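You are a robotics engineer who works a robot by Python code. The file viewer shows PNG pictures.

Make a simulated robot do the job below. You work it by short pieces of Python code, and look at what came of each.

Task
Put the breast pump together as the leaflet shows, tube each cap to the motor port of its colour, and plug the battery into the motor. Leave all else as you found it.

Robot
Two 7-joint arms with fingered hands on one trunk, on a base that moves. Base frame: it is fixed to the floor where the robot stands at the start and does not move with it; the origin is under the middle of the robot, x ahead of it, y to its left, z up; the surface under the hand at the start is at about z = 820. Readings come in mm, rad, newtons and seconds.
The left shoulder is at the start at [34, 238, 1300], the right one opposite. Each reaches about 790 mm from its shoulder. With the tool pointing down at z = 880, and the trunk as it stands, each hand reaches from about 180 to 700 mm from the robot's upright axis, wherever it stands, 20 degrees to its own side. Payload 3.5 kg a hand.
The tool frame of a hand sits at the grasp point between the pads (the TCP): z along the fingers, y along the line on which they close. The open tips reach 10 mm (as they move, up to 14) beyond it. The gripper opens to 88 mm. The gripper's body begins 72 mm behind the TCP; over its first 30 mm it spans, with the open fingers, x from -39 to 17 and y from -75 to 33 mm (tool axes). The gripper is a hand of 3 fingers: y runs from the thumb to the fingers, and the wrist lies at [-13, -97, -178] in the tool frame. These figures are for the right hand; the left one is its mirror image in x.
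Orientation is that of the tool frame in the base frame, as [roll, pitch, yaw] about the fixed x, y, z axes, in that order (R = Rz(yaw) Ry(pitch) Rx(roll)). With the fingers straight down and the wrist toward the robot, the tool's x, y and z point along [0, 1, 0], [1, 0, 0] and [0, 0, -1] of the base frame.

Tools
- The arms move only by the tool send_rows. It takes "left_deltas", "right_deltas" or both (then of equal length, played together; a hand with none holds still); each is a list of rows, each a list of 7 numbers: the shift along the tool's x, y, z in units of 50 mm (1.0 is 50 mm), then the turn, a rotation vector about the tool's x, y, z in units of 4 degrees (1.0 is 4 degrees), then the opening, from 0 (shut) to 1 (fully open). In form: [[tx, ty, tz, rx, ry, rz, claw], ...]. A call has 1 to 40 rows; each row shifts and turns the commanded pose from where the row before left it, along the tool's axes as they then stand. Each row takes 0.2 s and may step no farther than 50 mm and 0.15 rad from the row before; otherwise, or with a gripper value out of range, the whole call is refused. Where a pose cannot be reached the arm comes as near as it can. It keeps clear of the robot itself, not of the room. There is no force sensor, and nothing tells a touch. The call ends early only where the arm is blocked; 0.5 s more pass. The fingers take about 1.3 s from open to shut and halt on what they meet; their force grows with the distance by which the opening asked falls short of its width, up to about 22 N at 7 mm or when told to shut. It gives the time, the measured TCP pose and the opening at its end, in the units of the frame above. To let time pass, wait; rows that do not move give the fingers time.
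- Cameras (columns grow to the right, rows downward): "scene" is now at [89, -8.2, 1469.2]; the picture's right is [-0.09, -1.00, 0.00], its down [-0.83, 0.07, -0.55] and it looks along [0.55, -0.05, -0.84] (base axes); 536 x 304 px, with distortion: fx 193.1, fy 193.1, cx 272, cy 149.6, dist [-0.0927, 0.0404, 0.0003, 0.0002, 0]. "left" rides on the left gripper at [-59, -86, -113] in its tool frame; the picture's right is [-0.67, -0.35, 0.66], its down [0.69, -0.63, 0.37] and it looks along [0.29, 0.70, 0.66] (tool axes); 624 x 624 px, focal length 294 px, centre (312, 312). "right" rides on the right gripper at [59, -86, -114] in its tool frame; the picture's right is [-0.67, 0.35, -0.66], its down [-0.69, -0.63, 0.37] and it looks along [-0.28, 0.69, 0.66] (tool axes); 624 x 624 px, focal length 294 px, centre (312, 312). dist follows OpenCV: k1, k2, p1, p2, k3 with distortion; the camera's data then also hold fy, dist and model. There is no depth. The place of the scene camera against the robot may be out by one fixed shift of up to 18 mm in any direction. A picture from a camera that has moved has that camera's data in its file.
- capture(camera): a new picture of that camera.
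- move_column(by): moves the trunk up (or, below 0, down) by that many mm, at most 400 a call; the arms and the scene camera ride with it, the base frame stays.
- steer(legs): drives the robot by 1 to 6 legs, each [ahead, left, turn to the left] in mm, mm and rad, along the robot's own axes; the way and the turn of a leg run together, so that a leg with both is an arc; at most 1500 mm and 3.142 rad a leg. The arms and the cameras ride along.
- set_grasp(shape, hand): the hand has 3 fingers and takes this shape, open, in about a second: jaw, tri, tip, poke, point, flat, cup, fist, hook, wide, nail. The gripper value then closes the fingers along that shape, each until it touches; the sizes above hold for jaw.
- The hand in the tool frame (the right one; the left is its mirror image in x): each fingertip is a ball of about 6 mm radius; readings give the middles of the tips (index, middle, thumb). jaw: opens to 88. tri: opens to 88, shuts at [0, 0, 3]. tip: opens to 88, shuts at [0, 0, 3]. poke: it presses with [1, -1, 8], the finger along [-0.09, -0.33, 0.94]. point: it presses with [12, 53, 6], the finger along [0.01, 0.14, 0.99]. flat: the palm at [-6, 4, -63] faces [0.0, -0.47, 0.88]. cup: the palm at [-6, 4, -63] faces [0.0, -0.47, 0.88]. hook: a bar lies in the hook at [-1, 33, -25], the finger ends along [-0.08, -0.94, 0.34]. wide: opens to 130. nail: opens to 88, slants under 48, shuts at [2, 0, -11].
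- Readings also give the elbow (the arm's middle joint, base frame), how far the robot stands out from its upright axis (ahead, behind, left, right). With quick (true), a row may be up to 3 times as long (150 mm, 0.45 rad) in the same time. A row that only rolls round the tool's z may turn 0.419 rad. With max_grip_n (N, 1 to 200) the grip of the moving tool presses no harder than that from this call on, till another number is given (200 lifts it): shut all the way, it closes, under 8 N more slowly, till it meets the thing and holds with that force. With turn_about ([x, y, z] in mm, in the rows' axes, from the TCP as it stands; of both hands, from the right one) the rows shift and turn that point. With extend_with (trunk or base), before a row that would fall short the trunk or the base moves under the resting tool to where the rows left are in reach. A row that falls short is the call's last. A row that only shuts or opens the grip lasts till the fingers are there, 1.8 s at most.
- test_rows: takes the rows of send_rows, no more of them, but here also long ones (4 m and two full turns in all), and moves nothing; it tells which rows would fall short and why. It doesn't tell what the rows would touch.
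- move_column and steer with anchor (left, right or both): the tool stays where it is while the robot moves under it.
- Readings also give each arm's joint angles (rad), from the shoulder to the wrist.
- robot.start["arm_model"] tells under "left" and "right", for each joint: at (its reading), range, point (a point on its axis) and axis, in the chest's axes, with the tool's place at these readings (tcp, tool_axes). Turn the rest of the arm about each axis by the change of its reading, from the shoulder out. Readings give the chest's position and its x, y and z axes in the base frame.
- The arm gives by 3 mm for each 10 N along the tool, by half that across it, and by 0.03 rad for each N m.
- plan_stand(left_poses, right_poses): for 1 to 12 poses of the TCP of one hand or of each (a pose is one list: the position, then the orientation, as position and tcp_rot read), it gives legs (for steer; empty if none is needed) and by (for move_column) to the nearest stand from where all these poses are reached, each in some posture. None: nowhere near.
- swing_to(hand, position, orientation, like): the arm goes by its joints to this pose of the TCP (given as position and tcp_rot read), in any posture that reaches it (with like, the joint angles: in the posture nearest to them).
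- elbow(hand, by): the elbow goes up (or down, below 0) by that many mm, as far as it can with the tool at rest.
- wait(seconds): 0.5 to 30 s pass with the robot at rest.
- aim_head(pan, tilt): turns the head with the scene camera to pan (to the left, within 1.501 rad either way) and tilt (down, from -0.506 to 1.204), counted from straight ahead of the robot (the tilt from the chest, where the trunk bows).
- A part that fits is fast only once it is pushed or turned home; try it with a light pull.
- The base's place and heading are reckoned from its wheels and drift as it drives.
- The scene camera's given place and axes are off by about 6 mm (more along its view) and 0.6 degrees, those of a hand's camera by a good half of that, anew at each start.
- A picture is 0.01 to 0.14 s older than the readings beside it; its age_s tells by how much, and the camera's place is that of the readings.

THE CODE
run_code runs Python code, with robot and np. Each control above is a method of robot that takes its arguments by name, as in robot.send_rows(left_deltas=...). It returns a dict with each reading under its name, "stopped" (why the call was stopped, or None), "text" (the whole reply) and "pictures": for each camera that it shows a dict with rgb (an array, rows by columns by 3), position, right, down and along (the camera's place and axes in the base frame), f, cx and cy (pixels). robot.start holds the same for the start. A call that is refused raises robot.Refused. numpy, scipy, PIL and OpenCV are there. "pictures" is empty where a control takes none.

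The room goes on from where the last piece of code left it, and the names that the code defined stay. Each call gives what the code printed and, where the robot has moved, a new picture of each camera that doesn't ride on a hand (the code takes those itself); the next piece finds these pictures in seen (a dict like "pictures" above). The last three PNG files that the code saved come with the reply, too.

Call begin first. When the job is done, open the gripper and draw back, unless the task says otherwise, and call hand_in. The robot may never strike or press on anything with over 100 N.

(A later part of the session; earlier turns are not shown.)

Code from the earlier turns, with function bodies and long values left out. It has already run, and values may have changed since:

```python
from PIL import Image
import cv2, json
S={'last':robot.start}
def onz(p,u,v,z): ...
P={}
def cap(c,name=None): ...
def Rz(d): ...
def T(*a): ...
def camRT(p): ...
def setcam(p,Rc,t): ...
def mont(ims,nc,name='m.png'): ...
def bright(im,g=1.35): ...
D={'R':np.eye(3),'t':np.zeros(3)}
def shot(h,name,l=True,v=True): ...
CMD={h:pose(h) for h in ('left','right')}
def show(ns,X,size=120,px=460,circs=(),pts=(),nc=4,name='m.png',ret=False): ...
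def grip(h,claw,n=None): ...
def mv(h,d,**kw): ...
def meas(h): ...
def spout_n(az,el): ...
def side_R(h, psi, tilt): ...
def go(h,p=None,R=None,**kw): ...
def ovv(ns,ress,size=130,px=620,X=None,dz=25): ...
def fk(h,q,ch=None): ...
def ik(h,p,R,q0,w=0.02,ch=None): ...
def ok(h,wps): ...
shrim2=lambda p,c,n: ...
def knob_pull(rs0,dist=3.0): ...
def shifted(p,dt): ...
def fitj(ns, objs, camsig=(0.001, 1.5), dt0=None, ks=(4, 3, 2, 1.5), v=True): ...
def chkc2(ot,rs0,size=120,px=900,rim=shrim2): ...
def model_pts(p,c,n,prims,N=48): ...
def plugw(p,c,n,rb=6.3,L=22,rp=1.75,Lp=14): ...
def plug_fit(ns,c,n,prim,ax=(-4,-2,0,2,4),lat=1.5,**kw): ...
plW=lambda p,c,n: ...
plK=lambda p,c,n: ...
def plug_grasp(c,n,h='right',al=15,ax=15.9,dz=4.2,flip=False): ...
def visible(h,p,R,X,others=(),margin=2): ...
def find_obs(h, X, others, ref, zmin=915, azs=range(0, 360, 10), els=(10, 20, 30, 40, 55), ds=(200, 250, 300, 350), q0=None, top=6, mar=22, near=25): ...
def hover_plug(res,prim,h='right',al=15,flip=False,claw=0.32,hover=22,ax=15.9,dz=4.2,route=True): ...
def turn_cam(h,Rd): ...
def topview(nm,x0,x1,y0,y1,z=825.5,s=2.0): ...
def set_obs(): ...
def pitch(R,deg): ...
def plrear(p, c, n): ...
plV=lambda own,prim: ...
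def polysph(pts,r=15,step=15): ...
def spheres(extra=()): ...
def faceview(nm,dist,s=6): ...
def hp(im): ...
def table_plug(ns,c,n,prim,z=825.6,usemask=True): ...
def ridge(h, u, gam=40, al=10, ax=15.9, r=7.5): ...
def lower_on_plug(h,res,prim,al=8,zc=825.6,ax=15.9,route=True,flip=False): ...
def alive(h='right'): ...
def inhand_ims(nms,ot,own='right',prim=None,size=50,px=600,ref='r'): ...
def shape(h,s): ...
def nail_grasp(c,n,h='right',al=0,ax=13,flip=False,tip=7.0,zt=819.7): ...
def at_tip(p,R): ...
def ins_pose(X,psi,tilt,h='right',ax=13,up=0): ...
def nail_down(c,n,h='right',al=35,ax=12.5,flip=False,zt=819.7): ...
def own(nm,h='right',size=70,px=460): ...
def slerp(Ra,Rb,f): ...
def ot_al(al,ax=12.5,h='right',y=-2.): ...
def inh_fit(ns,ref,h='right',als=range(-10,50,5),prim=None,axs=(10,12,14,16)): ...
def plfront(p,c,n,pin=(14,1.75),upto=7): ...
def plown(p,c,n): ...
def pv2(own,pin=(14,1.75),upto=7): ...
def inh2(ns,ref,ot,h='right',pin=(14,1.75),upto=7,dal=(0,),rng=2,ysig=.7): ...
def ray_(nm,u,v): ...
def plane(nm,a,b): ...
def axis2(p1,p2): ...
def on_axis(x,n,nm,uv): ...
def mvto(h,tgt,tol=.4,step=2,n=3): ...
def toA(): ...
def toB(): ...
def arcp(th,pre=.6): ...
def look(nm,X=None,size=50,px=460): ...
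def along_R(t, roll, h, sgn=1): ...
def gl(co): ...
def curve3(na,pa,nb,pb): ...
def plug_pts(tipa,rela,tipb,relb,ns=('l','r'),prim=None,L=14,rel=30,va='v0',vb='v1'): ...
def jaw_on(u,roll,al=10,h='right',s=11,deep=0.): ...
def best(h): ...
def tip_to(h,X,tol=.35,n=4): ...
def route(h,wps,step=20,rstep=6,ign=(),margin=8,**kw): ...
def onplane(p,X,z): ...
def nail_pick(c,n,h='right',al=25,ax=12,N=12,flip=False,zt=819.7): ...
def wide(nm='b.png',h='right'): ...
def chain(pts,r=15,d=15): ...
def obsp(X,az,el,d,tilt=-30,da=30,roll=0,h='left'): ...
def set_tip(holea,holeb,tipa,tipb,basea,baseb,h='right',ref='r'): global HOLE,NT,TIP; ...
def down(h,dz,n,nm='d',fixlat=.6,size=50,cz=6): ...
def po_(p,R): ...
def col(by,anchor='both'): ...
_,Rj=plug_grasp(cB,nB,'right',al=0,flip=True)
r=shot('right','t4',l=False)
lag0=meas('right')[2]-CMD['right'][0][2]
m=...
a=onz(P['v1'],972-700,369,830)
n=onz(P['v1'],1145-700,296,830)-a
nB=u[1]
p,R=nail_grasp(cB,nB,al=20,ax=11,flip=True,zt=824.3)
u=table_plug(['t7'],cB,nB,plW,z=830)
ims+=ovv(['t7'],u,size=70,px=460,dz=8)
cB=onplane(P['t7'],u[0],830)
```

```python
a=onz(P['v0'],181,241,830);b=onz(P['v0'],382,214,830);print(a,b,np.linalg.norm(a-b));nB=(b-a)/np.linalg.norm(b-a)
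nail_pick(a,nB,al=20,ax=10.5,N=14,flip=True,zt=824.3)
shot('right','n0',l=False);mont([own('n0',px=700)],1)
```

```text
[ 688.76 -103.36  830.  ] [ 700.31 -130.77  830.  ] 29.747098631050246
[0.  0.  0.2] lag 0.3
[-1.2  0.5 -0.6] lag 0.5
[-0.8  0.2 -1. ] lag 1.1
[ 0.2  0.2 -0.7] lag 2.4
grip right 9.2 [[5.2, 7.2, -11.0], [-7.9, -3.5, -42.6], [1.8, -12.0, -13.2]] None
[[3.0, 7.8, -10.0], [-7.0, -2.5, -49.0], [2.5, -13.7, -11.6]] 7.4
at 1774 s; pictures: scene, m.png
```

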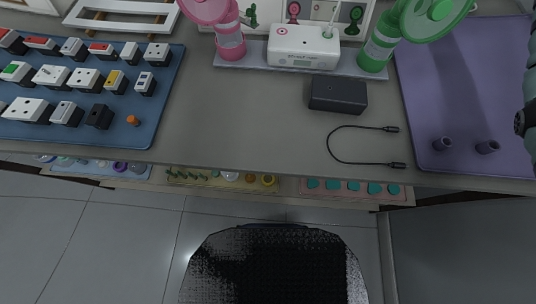

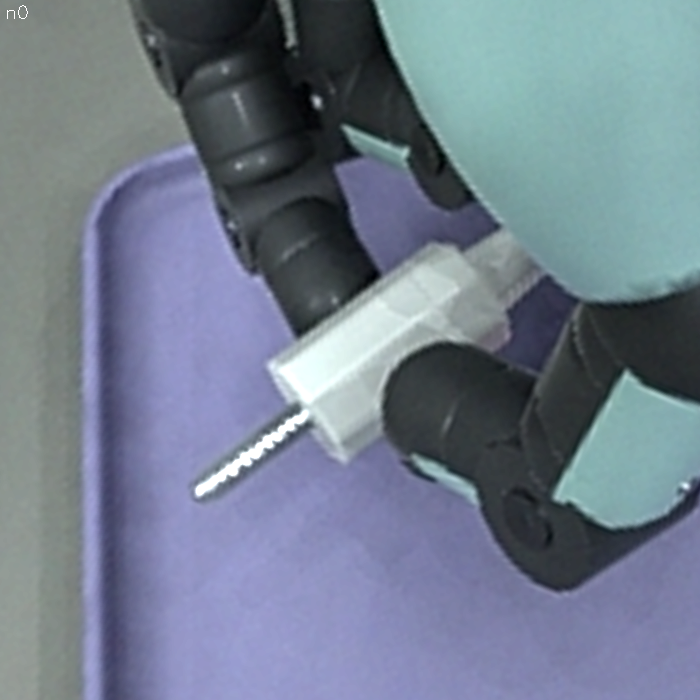

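```python
route('right',[at_tip([665,-150,930],side_R('right',108,50))],step=12,rstep=4);alive()
col(110)
robot.aim_head(pan=-0.55,tilt=0.6)
route('right',[at_tip([620,-180,1060],side_R('right',100,25))],step=12,rstep=4);alive()
shot('right','n1',l=False);sc_=cap('scene')
Image.fromarray(np.hstack([cv2.resize(bright(sc_['rgb'],1.3),(1100,624),interpolation=cv2.INTER_CUBIC),own('n1',px=624)])).save('b.png')
```

```text
1 rows: every row is in reach
right [ 664.8 -145.8  921.6] [1.272, 0.976, -0.033, 0.77, 2.183, -1.95, 0.452] [352.1, -198.3, 974.0] 7.9
None [41.3, 228.0, 1082.4] [-166.0, 288.0] [0.9746, 0.0084, -0.2236]
left [ 2.5   0.08 -3.1 ]
right [ 2.44 -1.65 -1.14]
elbows [218.9, 733.1, 1148.6] [350.6, -164.5, 1046.1] [1.573, 1.59, -1.478, 1.904, 0.133, -0.637, 2.019] [1.33, 0.866, -0.11, 0.396, 2.086, -1.841, 0.134]
1 rows: every row is in reach
right [ 617.7 -171.1 1055. ] [1.14, 1.04, 0.082, 0.761, 2.501, -1.972, 0.771] [304.3, -224.5, 1032.0] 5.5
at 1783 s; pictures: scene, b.png
```

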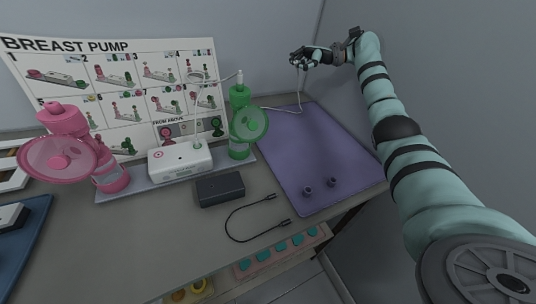

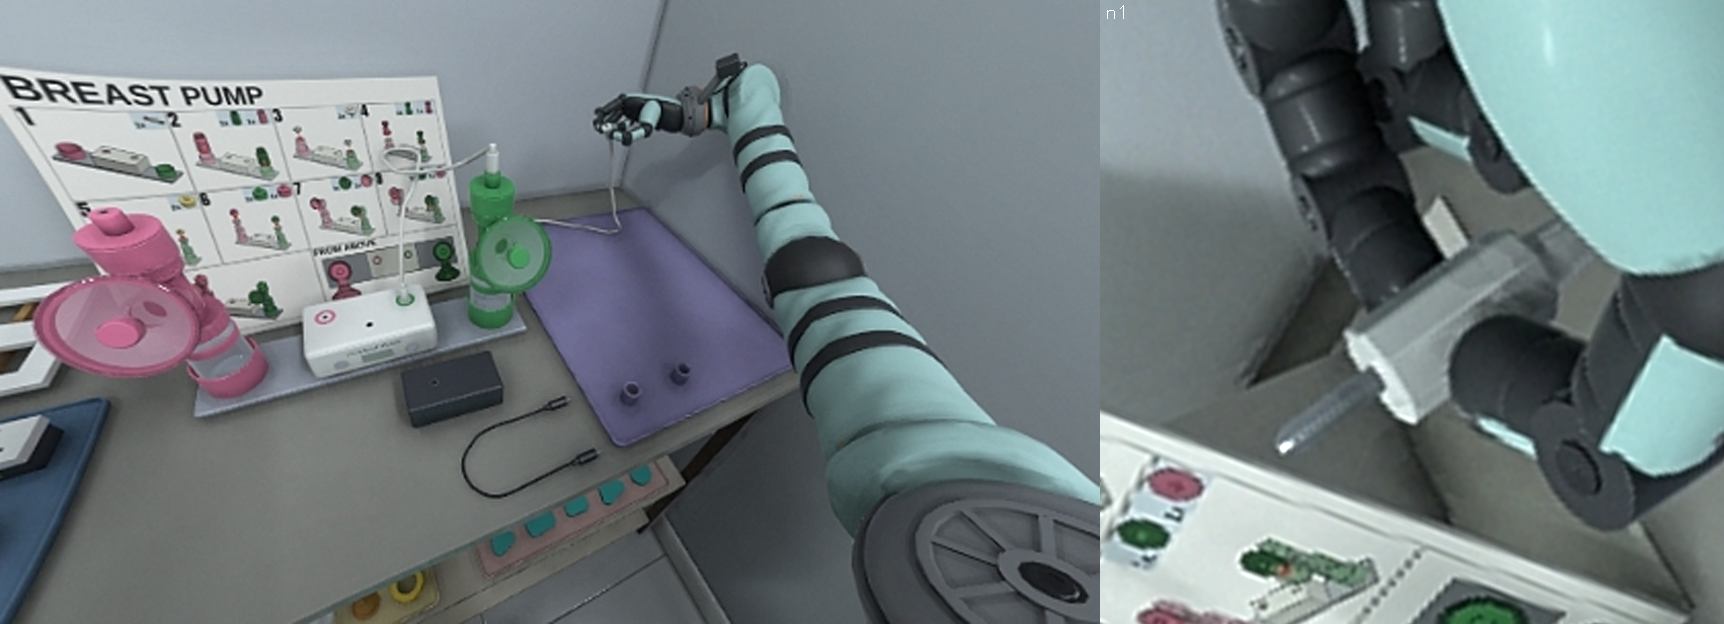

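```python
route('right',[at_tip([585,-170,1130],side_R('right',70,12))],step=12,rstep=4);alive()
col(120)
route('right',[at_tip([560,-170,1240],side_R('right',45,0))],step=12,rstep=4);alive()
robot.aim_head(pan=-0.55,tilt=0.55)
shot('right','n2',l=False);sc_=cap('scene');print(S['last']['right_fingertips'])
Image.fromarray(np.hstack([cv2.resize(bright(sc_['rgb'],1.3),(1100,624),interpolation=cv2.INTER_CUBIC),own('n2',px=624)])).save('b.png')
```

```text
2 rows: every row is in reach
right [ 587.1 -161.  1127.8] [0.614, 1.124, 0.367, 1.595, 2.033, -1.178, 1.281] [206.1, -268.6, 979.4] 5.9
None [-4.5, 227.1, 1211.2] [-286.0, 168.0] [0.9968, 0.0086, -0.0794]
left [-1.2   0.41  0.5 ]
right [-1.82 -0.93  0.16]
elbows [227.0, 707.7, 1198.7] [178.8, -222.3, 1040.5] [1.154, 1.251, -1.429, 1.578, -0.351, -0.635, 2.356] [0.49, 0.813, 0.297, 1.421, 1.932, -1.15, 0.939]
1 rows: every row is in reach
right [ 569.1 -160.5 1240.9] [0.428, 0.815, 0.365, 1.895, 1.148, -0.942, 1.82] [162.5, -225.8, 1032.4] 6.0
[[3.3, 7.6, -9.5], [-7.0, -2.5, -49.0], [2.2, -13.4, -11.1]]
at 1791 s; pictures: scene, b.png
```

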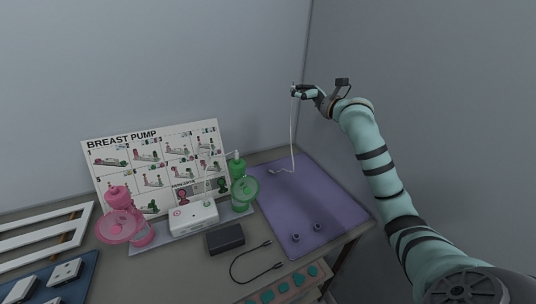

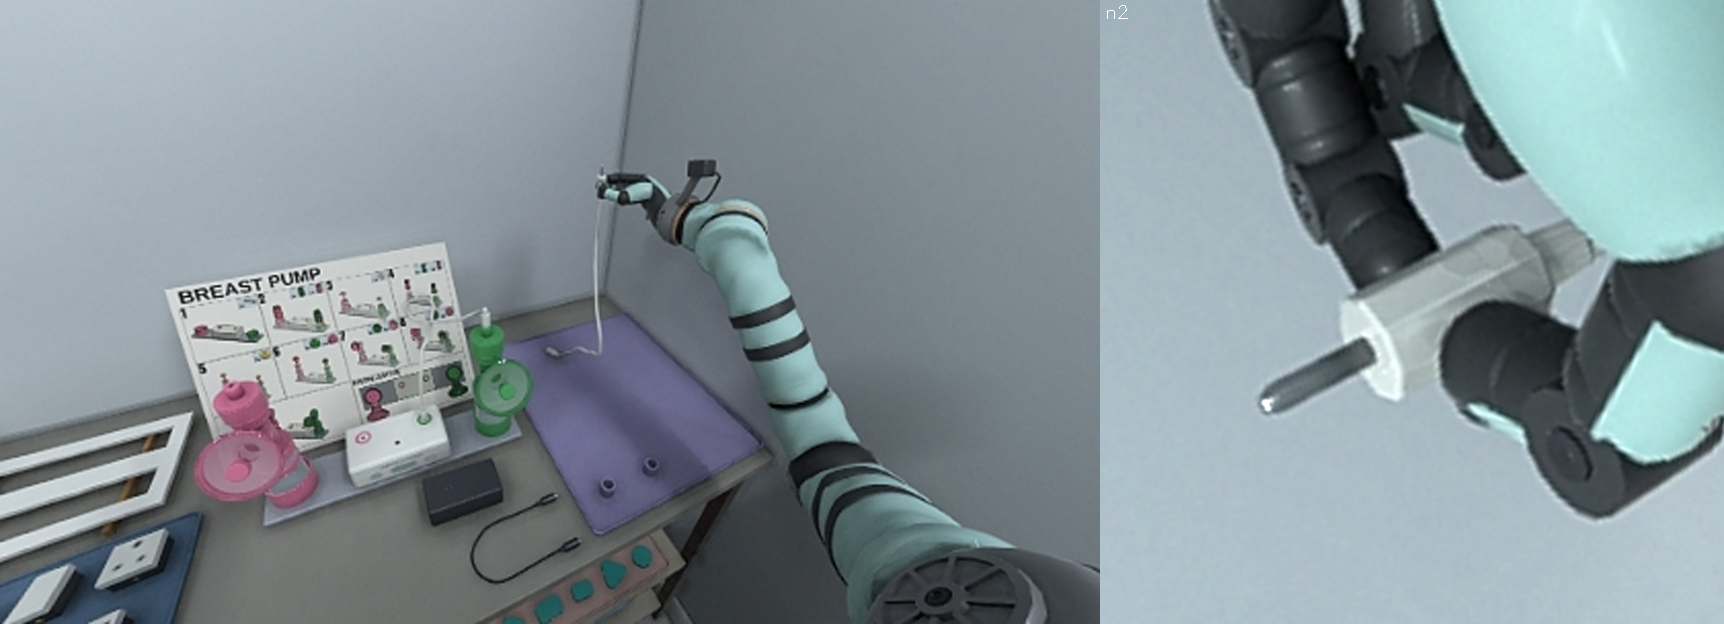

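```python
col(80)
route('right',[at_tip([540,-160,1330],side_R('right',40,-5)),at_tip([500,-150,1420],side_R('right',35,-10))],step=10,rstep=4);alive()
robot.wait(seconds=1.5)
shot('right','n3',l=False);sc_=cap('scene');print(S['last']['right_fingertips'])
Image.fromarray(np.hstack([cv2.resize(bright(sc_['rgb'],1.3),(1100,624),interpolation=cv2.INTER_CUBIC),own('n3',px=624)])).save('b.png')
```

```text
None [-20.5, 227.4, 1291.0] [-366.0, 88.0] [0.9997, 0.0086, -0.025]
left [-0.41 -0.9  -0.4 ]
right [0.68 0.07 1.6 ]
elbows [229.3, 678.0, 1220.5] [126.2, -205.3, 1078.5] [0.962, 1.035, -1.381, 1.304, -0.667, -0.602, 2.56] [0.295, 0.682, 0.291, 1.799, 1.115, -0.728, 1.571]
2 rows: every row is in reach
right [ 508.1 -142.7 1421.5] [0.562, 0.691, 0.428, 2.154, 0.881, -1.312, 2.248] [193.0, -195.8, 1119.0] 6.0
[[3.3, 7.6, -9.5], [-7.0, -2.5, -49.0], [2.2, -13.4, -11.1]]
at 1803 s; pictures: scene, b.png
```

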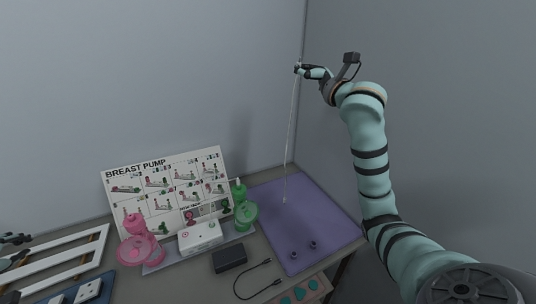

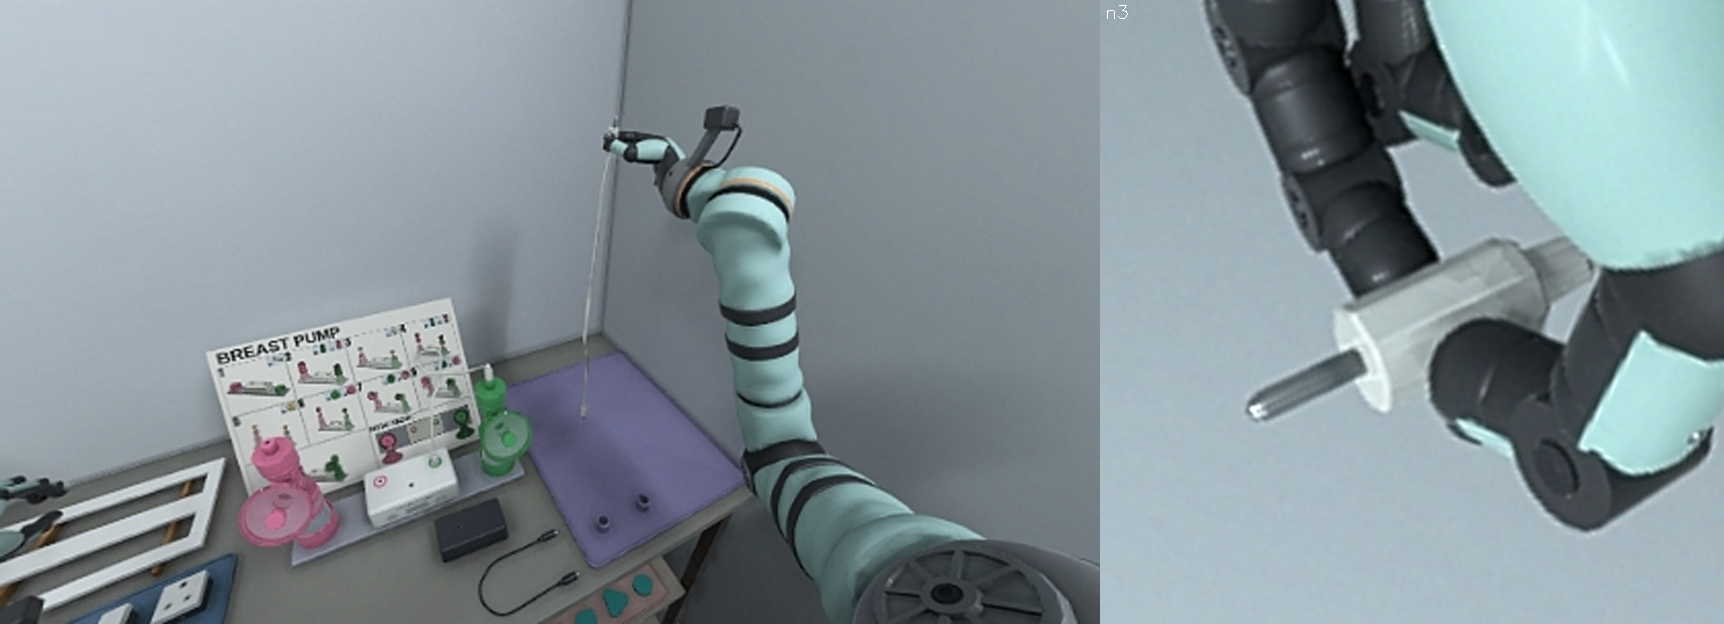

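```python
sc_=cap('scene');print(sc_['position'])
for z in (830,860,890,920): print(z,np.round(onz(sc_,284,201,z)))
wps=[at_tip([450,-120,1440],side_R('right',45,-10)),at_tip([400,-50,1440],side_R('right',65,-10)),at_tip([400,120,1440],side_R('right',75,-10)),at_tip([410,300,1440],side_R('right',80,-10))]
q=np.array(S['last']['right_joint angles'])
for w in wps:
    q,e=ik('right',*w,q);print(round(e,2),np.round(q,1),np.round(fk('right',q)[2][3]),np.round(fk('right',q)[2][5]))
print(ok('right',wps))
```

```text
[  98.6  171.3 1510.1]
830 [ 597. -203.  830.]
860 [ 575. -187.  860.]
890 [ 553. -170.  890.]
920 [ 531. -154.  920.]
0.0 [ 0.5  0.8  0.5  2.3  1.2 -1.4  2.3] [ 175. -219. 1131.] [ 268. -164. 1397.]
0.0 [ 0.5  0.8  0.5  2.3  1.5 -1.3  2.2] [ 165. -225. 1130.] [ 245. -154. 1397.]
0.0 [ 0.8  0.5  0.   2.5  1.1 -1.5  2.5] [ 260. -129. 1136.] [ 265.  -10. 1397.]
0.0 [ 1.   0.1 -0.4  2.2  0.7 -1.4  2.6] [ 298.   13. 1150.] [ 286.  159. 1397.]
6 rows: every row is in reach
True
at 1804 s; pictures: scene
```

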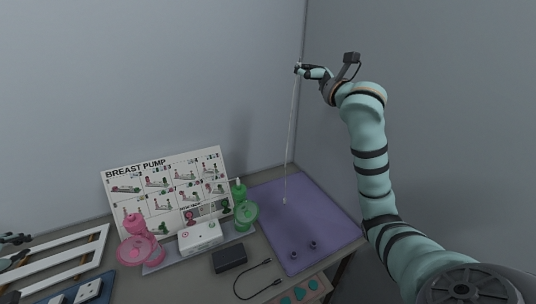

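```python
robot.aim_head(pan=-0.2,tilt=0.75)
route('right',wps[:2],step=8,rstep=3);alive();sc_=cap('scene');a=cv2.resize(bright(sc_['rgb'],1.3),(938,532),interpolation=cv2.INTER_CUBIC)
route('right',wps[2:3],step=8,rstep=3);alive();sc_=cap('scene');b=cv2.resize(bright(sc_['rgb'],1.3),(938,532),interpolation=cv2.INTER_CUBIC)
mont([a,b],2)
```

```text
2 rows: every row is in reach
right [ 402.   -39.5 1441.4] [0.48, 0.812, 0.538, 2.36, 1.522, -1.312, 2.267] [167.4, -229.2, 1132.4] 5.7
2 rows: every row is in reach
right [ 401.5  132.6 1439.9] [0.805, 0.616, 0.01, 2.459, 1.127, -1.417, 2.588] [254.4, -151.2, 1148.7] 6.2
at 1816 s; pictures: scene, m.png
```

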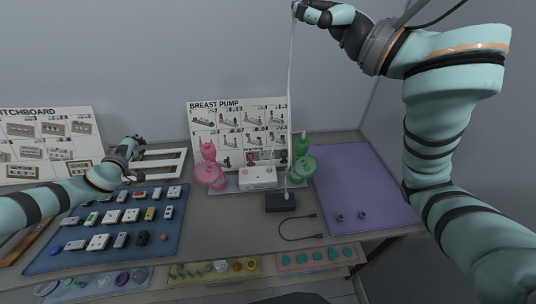

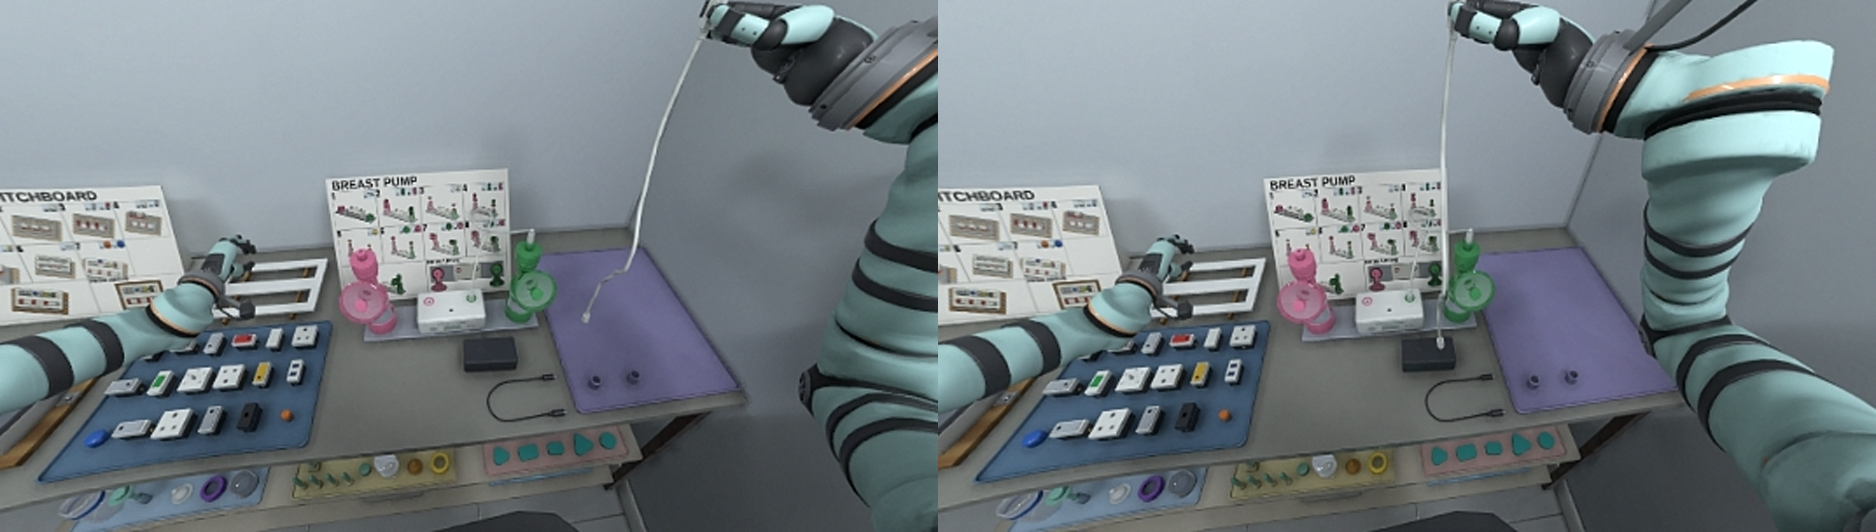

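```python
RLh=side_R('left',-50,15)
route('left',[(np.array([560,540,1080.]),slerp(CMD['left'][1],RLh,.5)),(np.array([450,460,1100.]),RLh)],step=25,claw=.45)
route('right',[at_tip([400,210,1440],side_R('right',55,-10))],step=8,rstep=3);alive();robot.wait(seconds=1)
robot.aim_head(pan=0,tilt=0.8)
l=shot('left','l',l=False);sc_=cap('scene','s')
Image.fromarray(np.hstack([cv2.resize(bright(sc_['rgb'],1.3),(1072,608),interpolation=cv2.INTER_CUBIC),bright(l['rgb'],1.3)[:608]])).save('b.png')
```

```text
4 rows: every row is in reach
left [ 449.8  459.  1099.1] [-0.014, 0.925, -0.312, 2.276, 0.112, -0.747, 2.555] [29.2, 701.8, 1103.5] 39.3
1 rows: every row is in reach
right [ 408.4  220.7 1440.4] [1.009, 0.122, -0.379, 2.429, 0.517, -2.021, 2.82] [295.0, 15.7, 1146.6] 6.2
at 1828 s; pictures: scene, b.png
```

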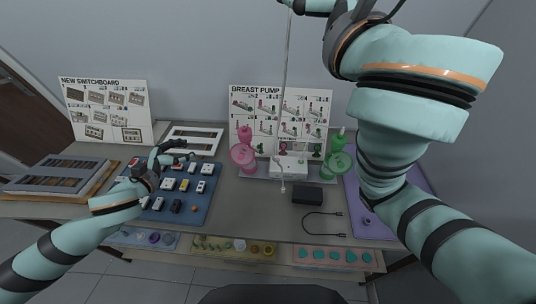

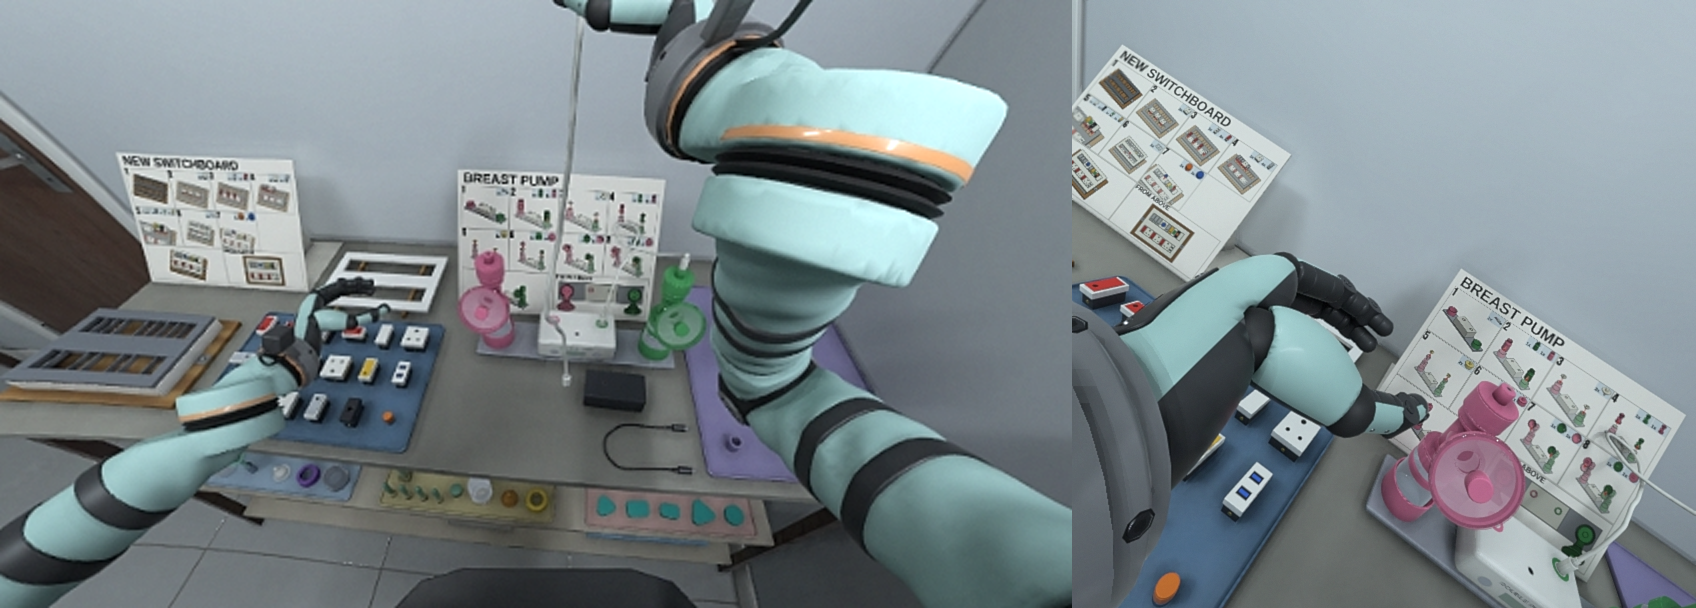

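```python
mont([cv2.resize(bright(l['rgb'],1.3)[424:624,424:624],(700,700),interpolation=cv2.INTER_CUBIC),cv2.resize(bright(sc_['rgb'],1.3)[110:210,230:330],(700,700),interpolation=cv2.INTER_CUBIC)],2)
s2=setcam(sc_,D['R']@camRT(sc_)[0],D['R']@camRT(sc_)[1]+D['t']);P['s']=s2
cv_=curve3('l',[(620,510),(590,495),(566,484),(560,512),(530,535),(510,565)],'s',[(290,15),(284,100),(277,140),(274,158),(280,166),(283,178),(283,192)])
```

```text
[ 470.   304.6 1256.2] 129.8 239
[ 475.3  308.6 1253.4] 131.68 239
[ 478.8  312.5 1251.2] 133.53 239
[ 457.9  319.8 1253.9] 138.4 239
[ 435.3  332.9 1258.3] 144.79 239
[ 413.8  343.9 1265.3] 149.08 239
at 1828 s; pictures: m.png
```

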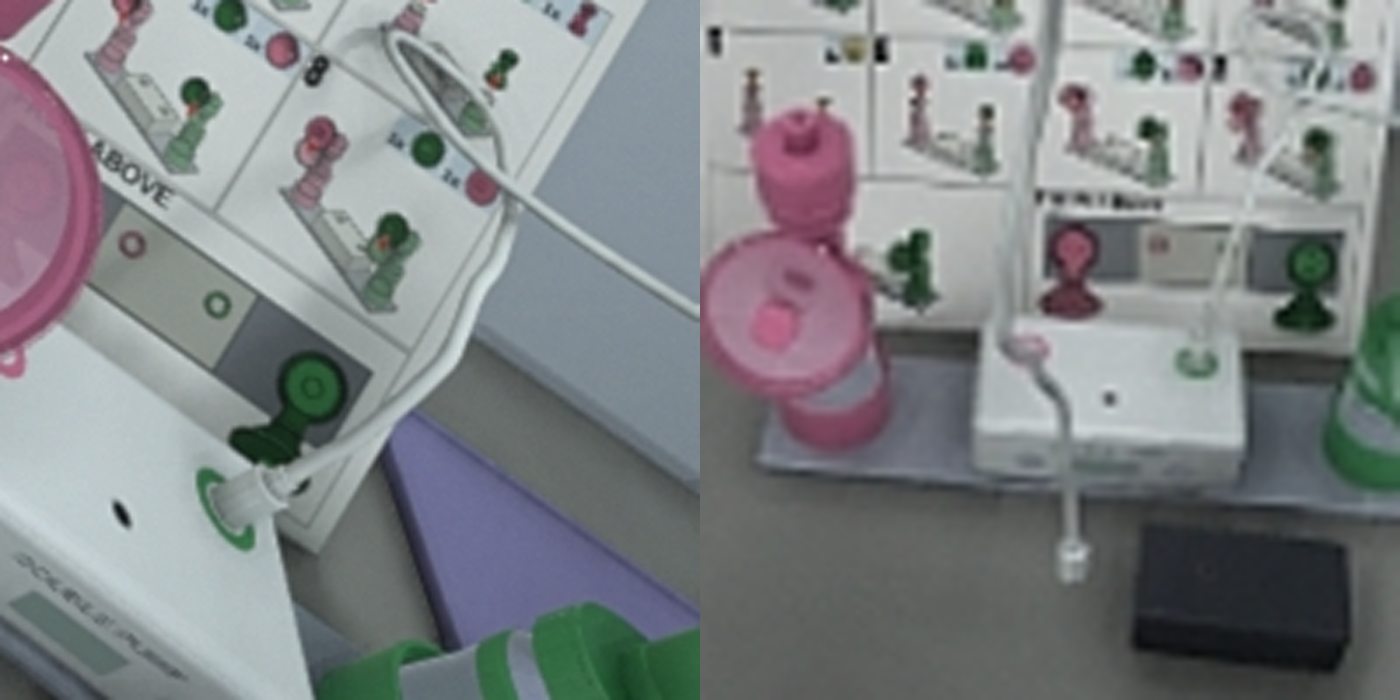

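```python
RLh=side_R('left',-70,15)
route('left',[(np.array([440,520,1100.]),RLh)],step=25)
ims=[]
for w in [at_tip([392,235,1345],side_R('right',62,-10)),at_tip([390,300,1270],side_R('right',70,-10)),at_tip([395,365,1190],side_R('right',75,-10))]:
    route('right',[w],step=8,rstep=3);alive();sc_=cap('scene');ims.append(cv2.resize(bright(sc_['rgb'],1.3)[60:260,170:370],(620,620),interpolation=cv2.INTER_CUBIC))
mont(ims,3)
```

```text
1 rows: every row is in reach
left [ 440.5  521.6 1101.4] [-0.044, 1.346, -0.319, 2.018, 0.145, 0.072, 2.41] [25.9, 761.1, 1212.3] 39.3
1 rows: every row is in reach
right [ 397.1  244.8 1345.3] [0.677, 0.201, -0.59, 2.471, 0.23, -1.567, 2.71] [231.3, -29.1, 1067.9] 6.2
1 rows: every row is in reach
right [ 393.3  311.1 1269.4] [0.545, 0.199, -0.794, 2.295, -0.065, -1.159, 2.7] [191.8, -36.3, 1041.0] 6.2
1 rows: every row is in reach
right [ 397.4  375.3 1189.5] [0.482, 0.129, -0.934, 2.002, -0.403, -0.824, 2.81] [170.5, -13.4, 1031.9] 6.2
at 1840 s; pictures: scene, m.png
```

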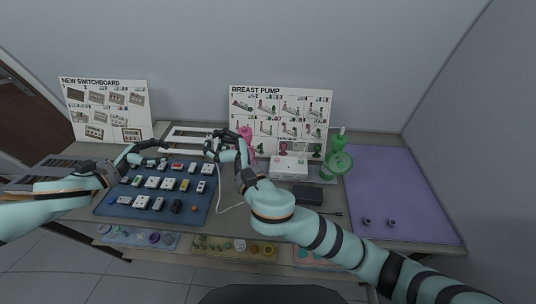

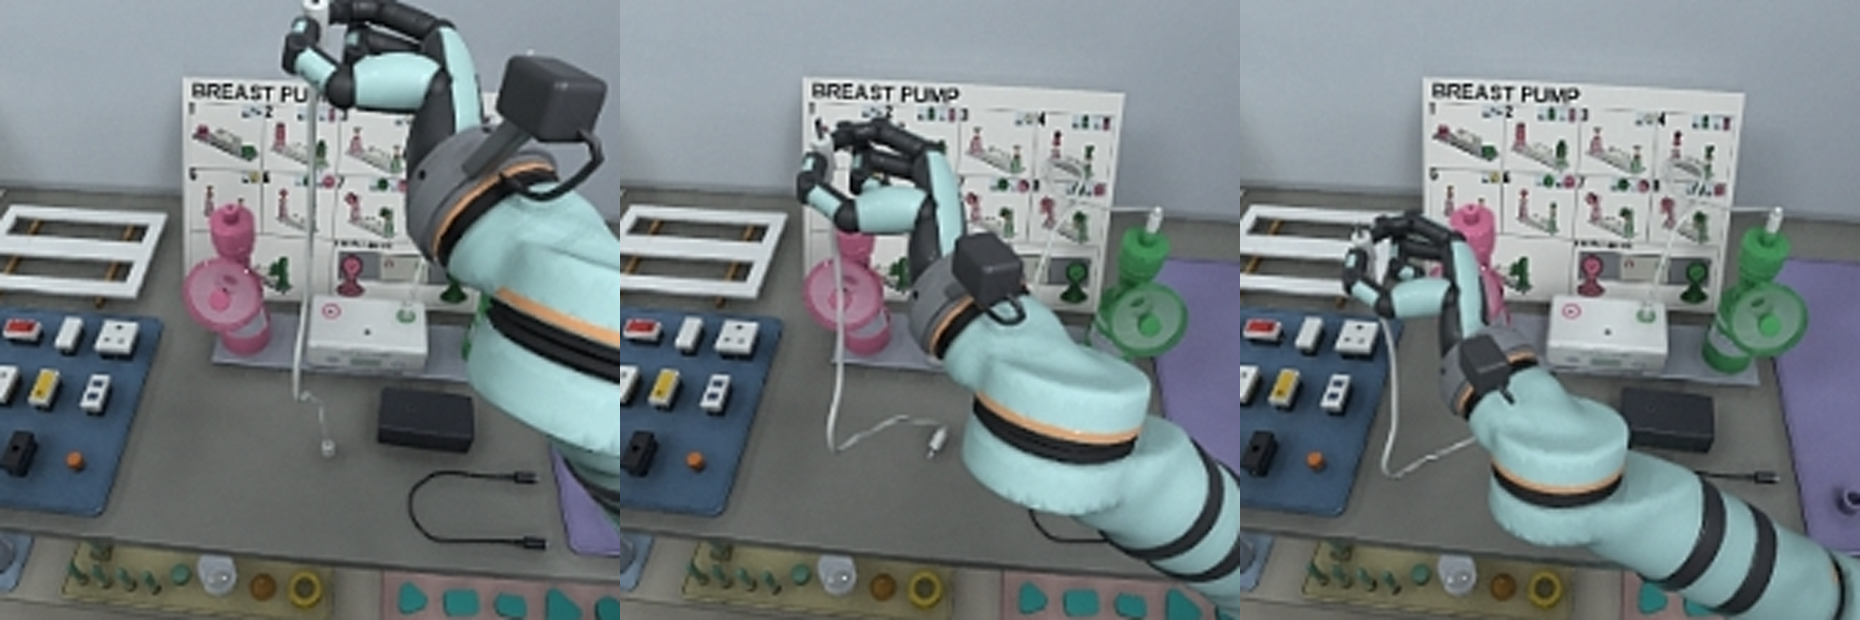

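```python
RLh=side_R('left',-45,5)
route('left',[(np.array([400,470,1080.]),RLh)],step=25)
col(-80)
route('right',[at_tip([415,350,1135],side_R('right',70,-10))],step=8,rstep=3);alive()
route('left',[(np.array([385,400,1055.]),RLh)],step=15)
l=shot('left','l');r=shot('right','r')
mont([bright(l['rgb'],1.3),bright(r['rgb'],1.3)],2,'a.png')
```

```text
1 rows: every row is in reach
left [ 399.6  470.  1080.4] [-0.328, 0.564, -0.164, 2.309, -0.141, -0.463, 2.36] [-65.4, 622.9, 1044.8] 39.4
None [-13.0, 229.9, 1236.1] [-309.0, 146.0] [0.9983, 0.0086, -0.057]
left [-0.52  0.03  0.3 ]
right [-1.38  0.77 -0.63]
elbows [-41.8, 654.2, 1005.2] [204.5, 5.6, 982.2] [-0.272, 0.675, -0.103, 2.487, 0.028, -0.686, 2.431] [0.599, 0.084, -0.874, 2.115, -0.182, -1.025, 2.704]
1 rows: every row is in reach
right [ 419.5  359.5 1135.7] [0.487, 0.115, -0.885, 2.021, -0.417, -0.873, 2.779] [176.1, -12.9, 965.1] 6.2
1 rows: every row is in reach
left [ 384.3  397.8 1054. ] [-0.265, 0.438, -0.342, 2.494, -0.204, -0.747, 2.354] [-50.9, 586.7, 962.2] 39.4
loc 101 dt [-0.26  0.33 -1.47] dr [ 0.13 -0.04  0.04] rms 0.042
loc 65 dt [-0.77 -0.12 -0.09] dr [-0.08  0.08  0.08] rms 0.031
at 1851 s; pictures: scene, a.png
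```

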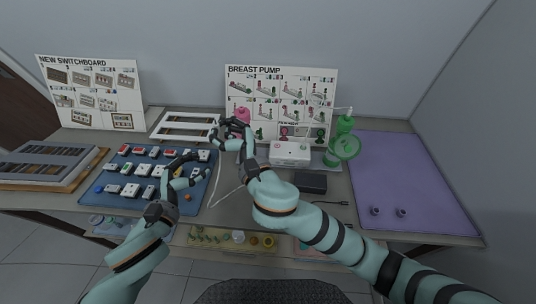

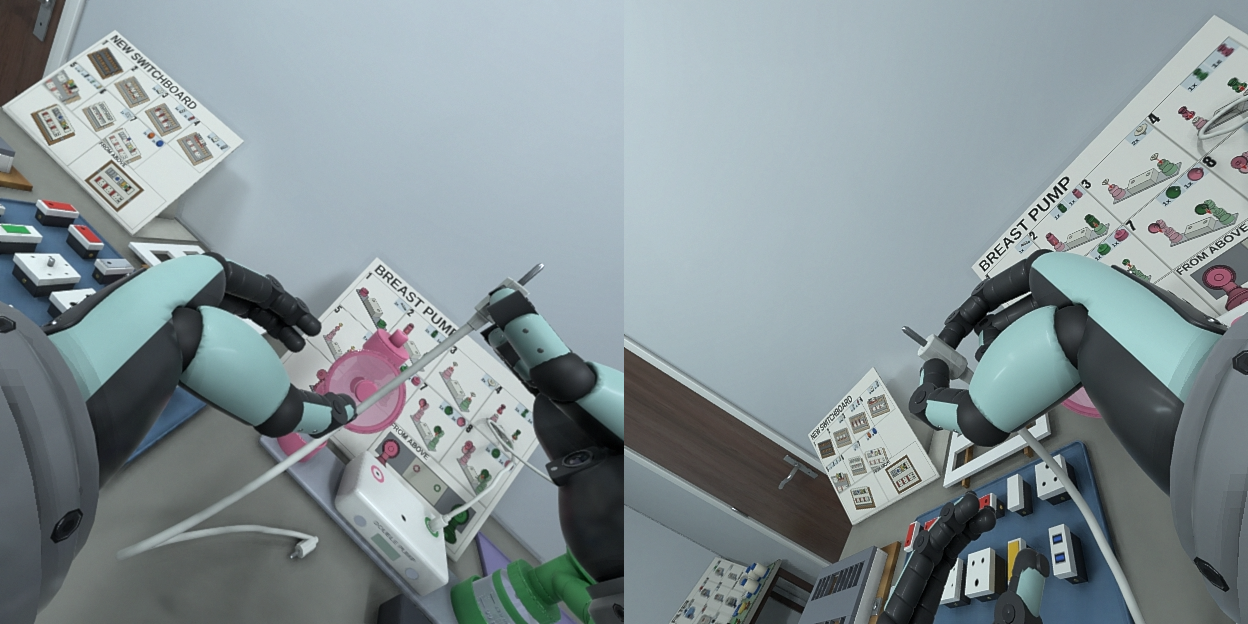

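```python
cv_=curve3('l',[(465,330),(430,357),(400,380),(370,402),(310,447),(270,474),(230,499)],'r',[(335,368),(400,432),(425,460),(455,500),(480,545),(500,585),(515,622)])
```

```text
[ 414.3  349.3 1114.2] 0.25 9
[ 412.7  351.4 1090.6] 0.0 28
[ 411.   353.7 1069.1] 0.06 53
[ 407.9  356.9 1047.2] 0.13 91
[ 392.7  366.  1005.7] 0.04 162
[380.2 374.  982.2] 0.01 218
[378.1 383.4 955.5] 5.29 239
at 1851 s; pictures: none, as the robot has not moved
```

```python
G=(cv_[2]+cv_[3])/2;tt=cv_[3]-cv_[2];tt/=np.linalg.norm(tt)
z=spout_n(-42,0);z-=tt*(z@tt);z/=np.linalg.norm(z);RG=np.c_[tt,np.cross(z,tt),z];pg=G-RG@np.array([1,0,-.5])
route('left',[(pg-RG[:,2]*28,RG),(pg,RG)],step=8,rstep=4);mvto('left',pg,tol=1)
l=shot('left','l');r=shot('right','r');show(['l','r'],G,size=110,px=700,nc=2)
```

```text
2 rows: left hand would fall short: row 1 (row 1: joint 4 at its end (1 is at the shoulder); short by 18.0 mm and 0.087 rad; another posture of the arm reaches the last pose; with extend_with the robot looks for a place from which the rows are in reach)
Traceback (most recent call last):
  File "code315", line 3, in <module>
    route('left',[(pg-RG[:,2]*28,RG),(pg,RG)],step=8,rstep=4);mvto('left',pg,tol=1)
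    ~~~~~^^^^^^^^^^^^^^^^^^^^^^^^^^^^^^^^^^^^^^^^^^^^^^^^^^^^
  File "code277", line 7, in route
    if not ok(h,wps): raise RuntimeError('reach')
                      ^^^^^^^^^^^^^^^^^^^^^^^^^^^
RuntimeError: reach
at 1851 s; pictures: scene
```

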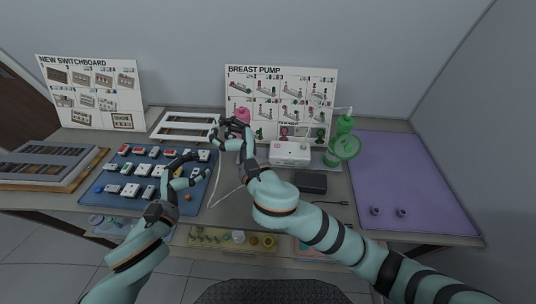

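```python
col(60)
route('left',[(pg-RG[:,2]*28,RG),(pg,RG)],step=8,rstep=4);mvto('left',pg,tol=1)
l=shot('left','l');r=shot('right','r');show(['l','r'],G,size=110,px=700,nc=2)
```

```text
None [-23.0, 228.7, 1293.3] [-369.0, 86.0] [0.9997, 0.0086, -0.0221]
left [ 0.72 -2.08 -0.1 ]
right [ 0.69 -1.99 -0.53]
elbows [-79.2, 562.8, 1019.7] [139.2, -14.5, 1016.6] [-0.346, 0.363, -0.351, 2.285, -0.398, -0.483, 2.361] [0.363, 0.117, -0.906, 1.861, -0.702, -0.663, 2.932]
2 rows: every row is in reach
left [ 410.6  354.9 1059.1] [-0.211, 0.246, -0.463, 2.267, -0.374, -0.771, 2.29] [-33.8, 530.8, 1002.7] 39.4
at [ 0.7 -0.3 -0.1]
loc 59 dt [-0.84  0.6  -0.34] dr [0.2  0.   0.08] rms 0.054
loc 66 dt [-0.72  0.16 -0.25] dr [-0.05  0.11  0.14] rms 0.028
at 1856 s; pictures: scene, m.png
```

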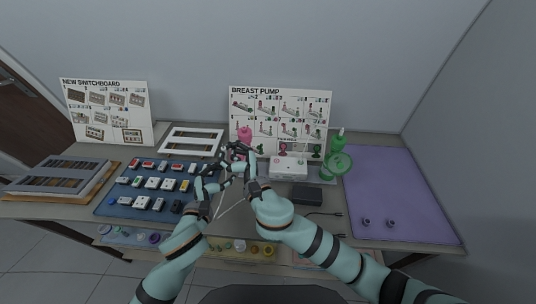

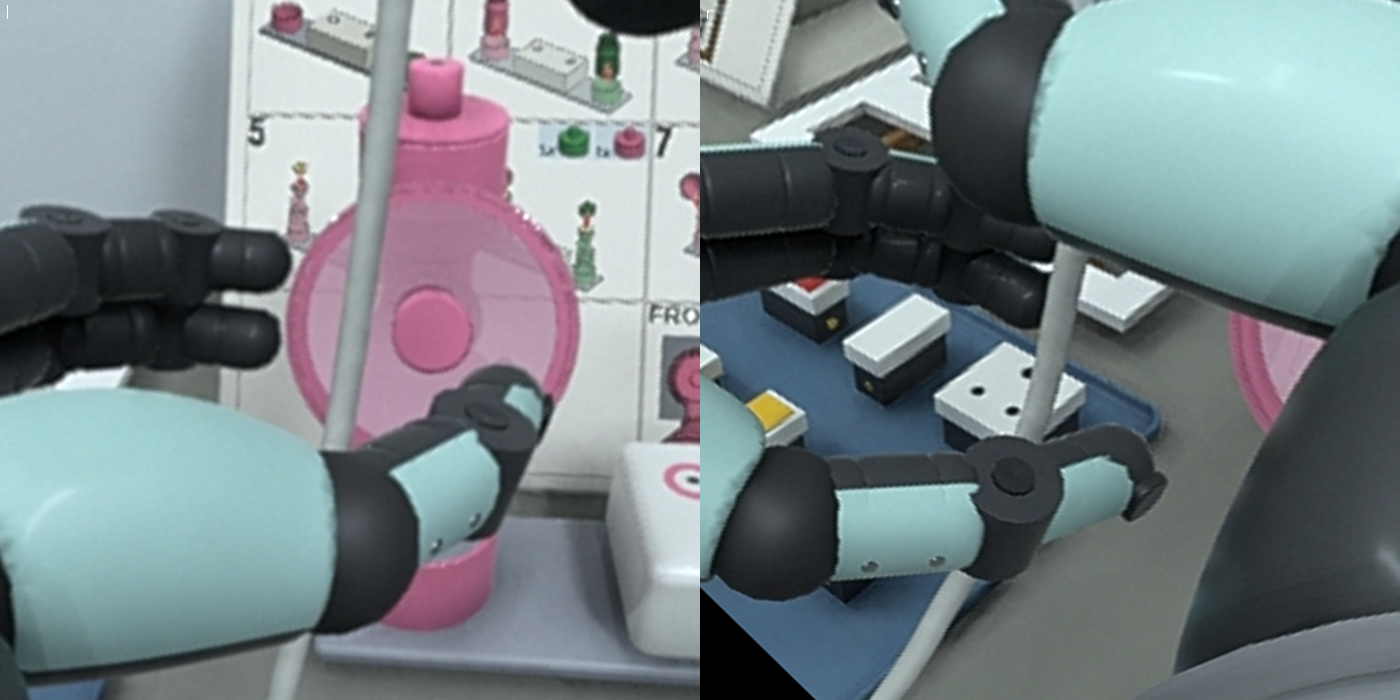

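```python
grip('left',0,7);grip('left',0,7)
shot('left','l0',l=False);shot('right','r0',l=False);ims=show(['l0','r0'],G,size=80,px=600,ret=True);mont(ims,2)
```

```text
grip left 0.1 [[-5.9, 1.6, 3.0], [9.2, 2.5, 4.3], [-0.3, -9.7, 4.0]] None
grip left 0.1 [[-5.9, 1.6, 3.0], [8.0, 2.4, 4.0], [-0.3, -9.7, 4.0]] None
at 1860 s; pictures: scene, m.png
```

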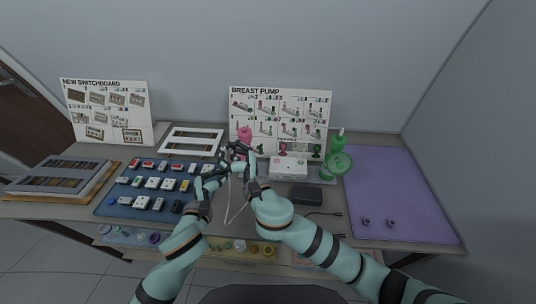

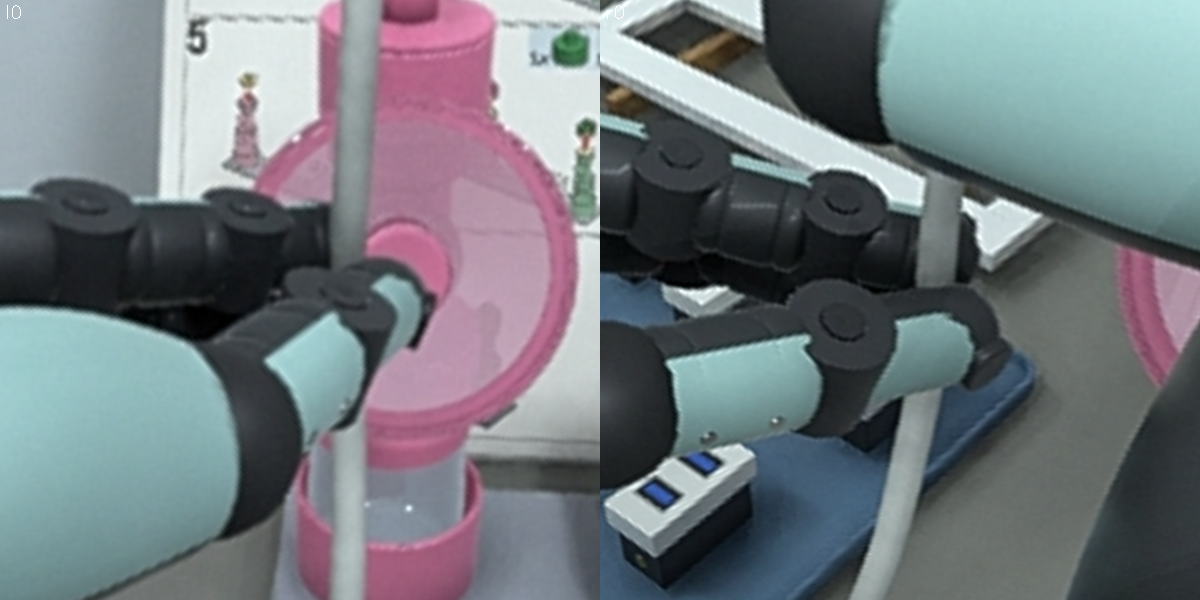

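```python
grip('right',.45,12)
R=CMD['right'][1];mv('right',-R[:,2]*50+[0,0,15],step=10)
shape('right','jaw');grip('right',.33)
route('right',[(np.array([440,200,1130.]),side_R('right',70,30)),(np.array([430,130,1060.]),side_R('right',80,75))],step=20)
Rpre=Rz(25)@along_R([.28,.78,-.56],50,'left')
route('left',[(np.array([410,320,1020.]),slerp(CMD['left'][1],Rpre,.5)),(np.array([412,290,985.]),Rpre)],step=10,rstep=4)
l=shot('left','l');r=shot('right','r');mont([bright(l['rgb'],1.3),bright(r['rgb'],1.3)],2,'a.png')
```

```text
grip right 40.0 [[0.9, 26.2, -9.9], [-7.7, -4.1, -40.0], [0.0, -27.6, -11.3]] None
right [ 402.6  312.  1142. ] err [-0.2 -0.   0.2] [0. 0. 0.] w 40.0 elb [111.0, -49.8, 1010.5] t 1864.5
jaw 84.2 [[3.3, 45.7, 2.6], [-8.5, 45.7, 4.2], [0.8, -48.5, 1.6]] None
grip right 29.0 [[4.3, 21.0, 2.8], [-8.8, 20.1, 4.7], [-0.1, -20.3, 2.0]] None
4 rows: every row is in reach
right [ 430.9  131.5 1059.9] [0.84, 0.805, -0.899, 2.204, 1.155, -1.878, 2.178] [246.9, -178.9, 1169.6] 29.0
2 rows: every row is in reach
left [412.2 291.2 985.2] [-0.075, 0.199, -0.785, 1.936, -1.04, -1.014, 2.206] [2.1, 505.4, 995.8] 0.1
loc 97 dt [-1.25  0.1  -1.02] dr [ 0.12  0.03 -0.03] rms 0.044
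loc 129 dt [ 0.59 -0.98  0.15] dr [-0.03 -0.02 -0.04] rms 0.026
at 1877 s; pictures: scene, a.png
```

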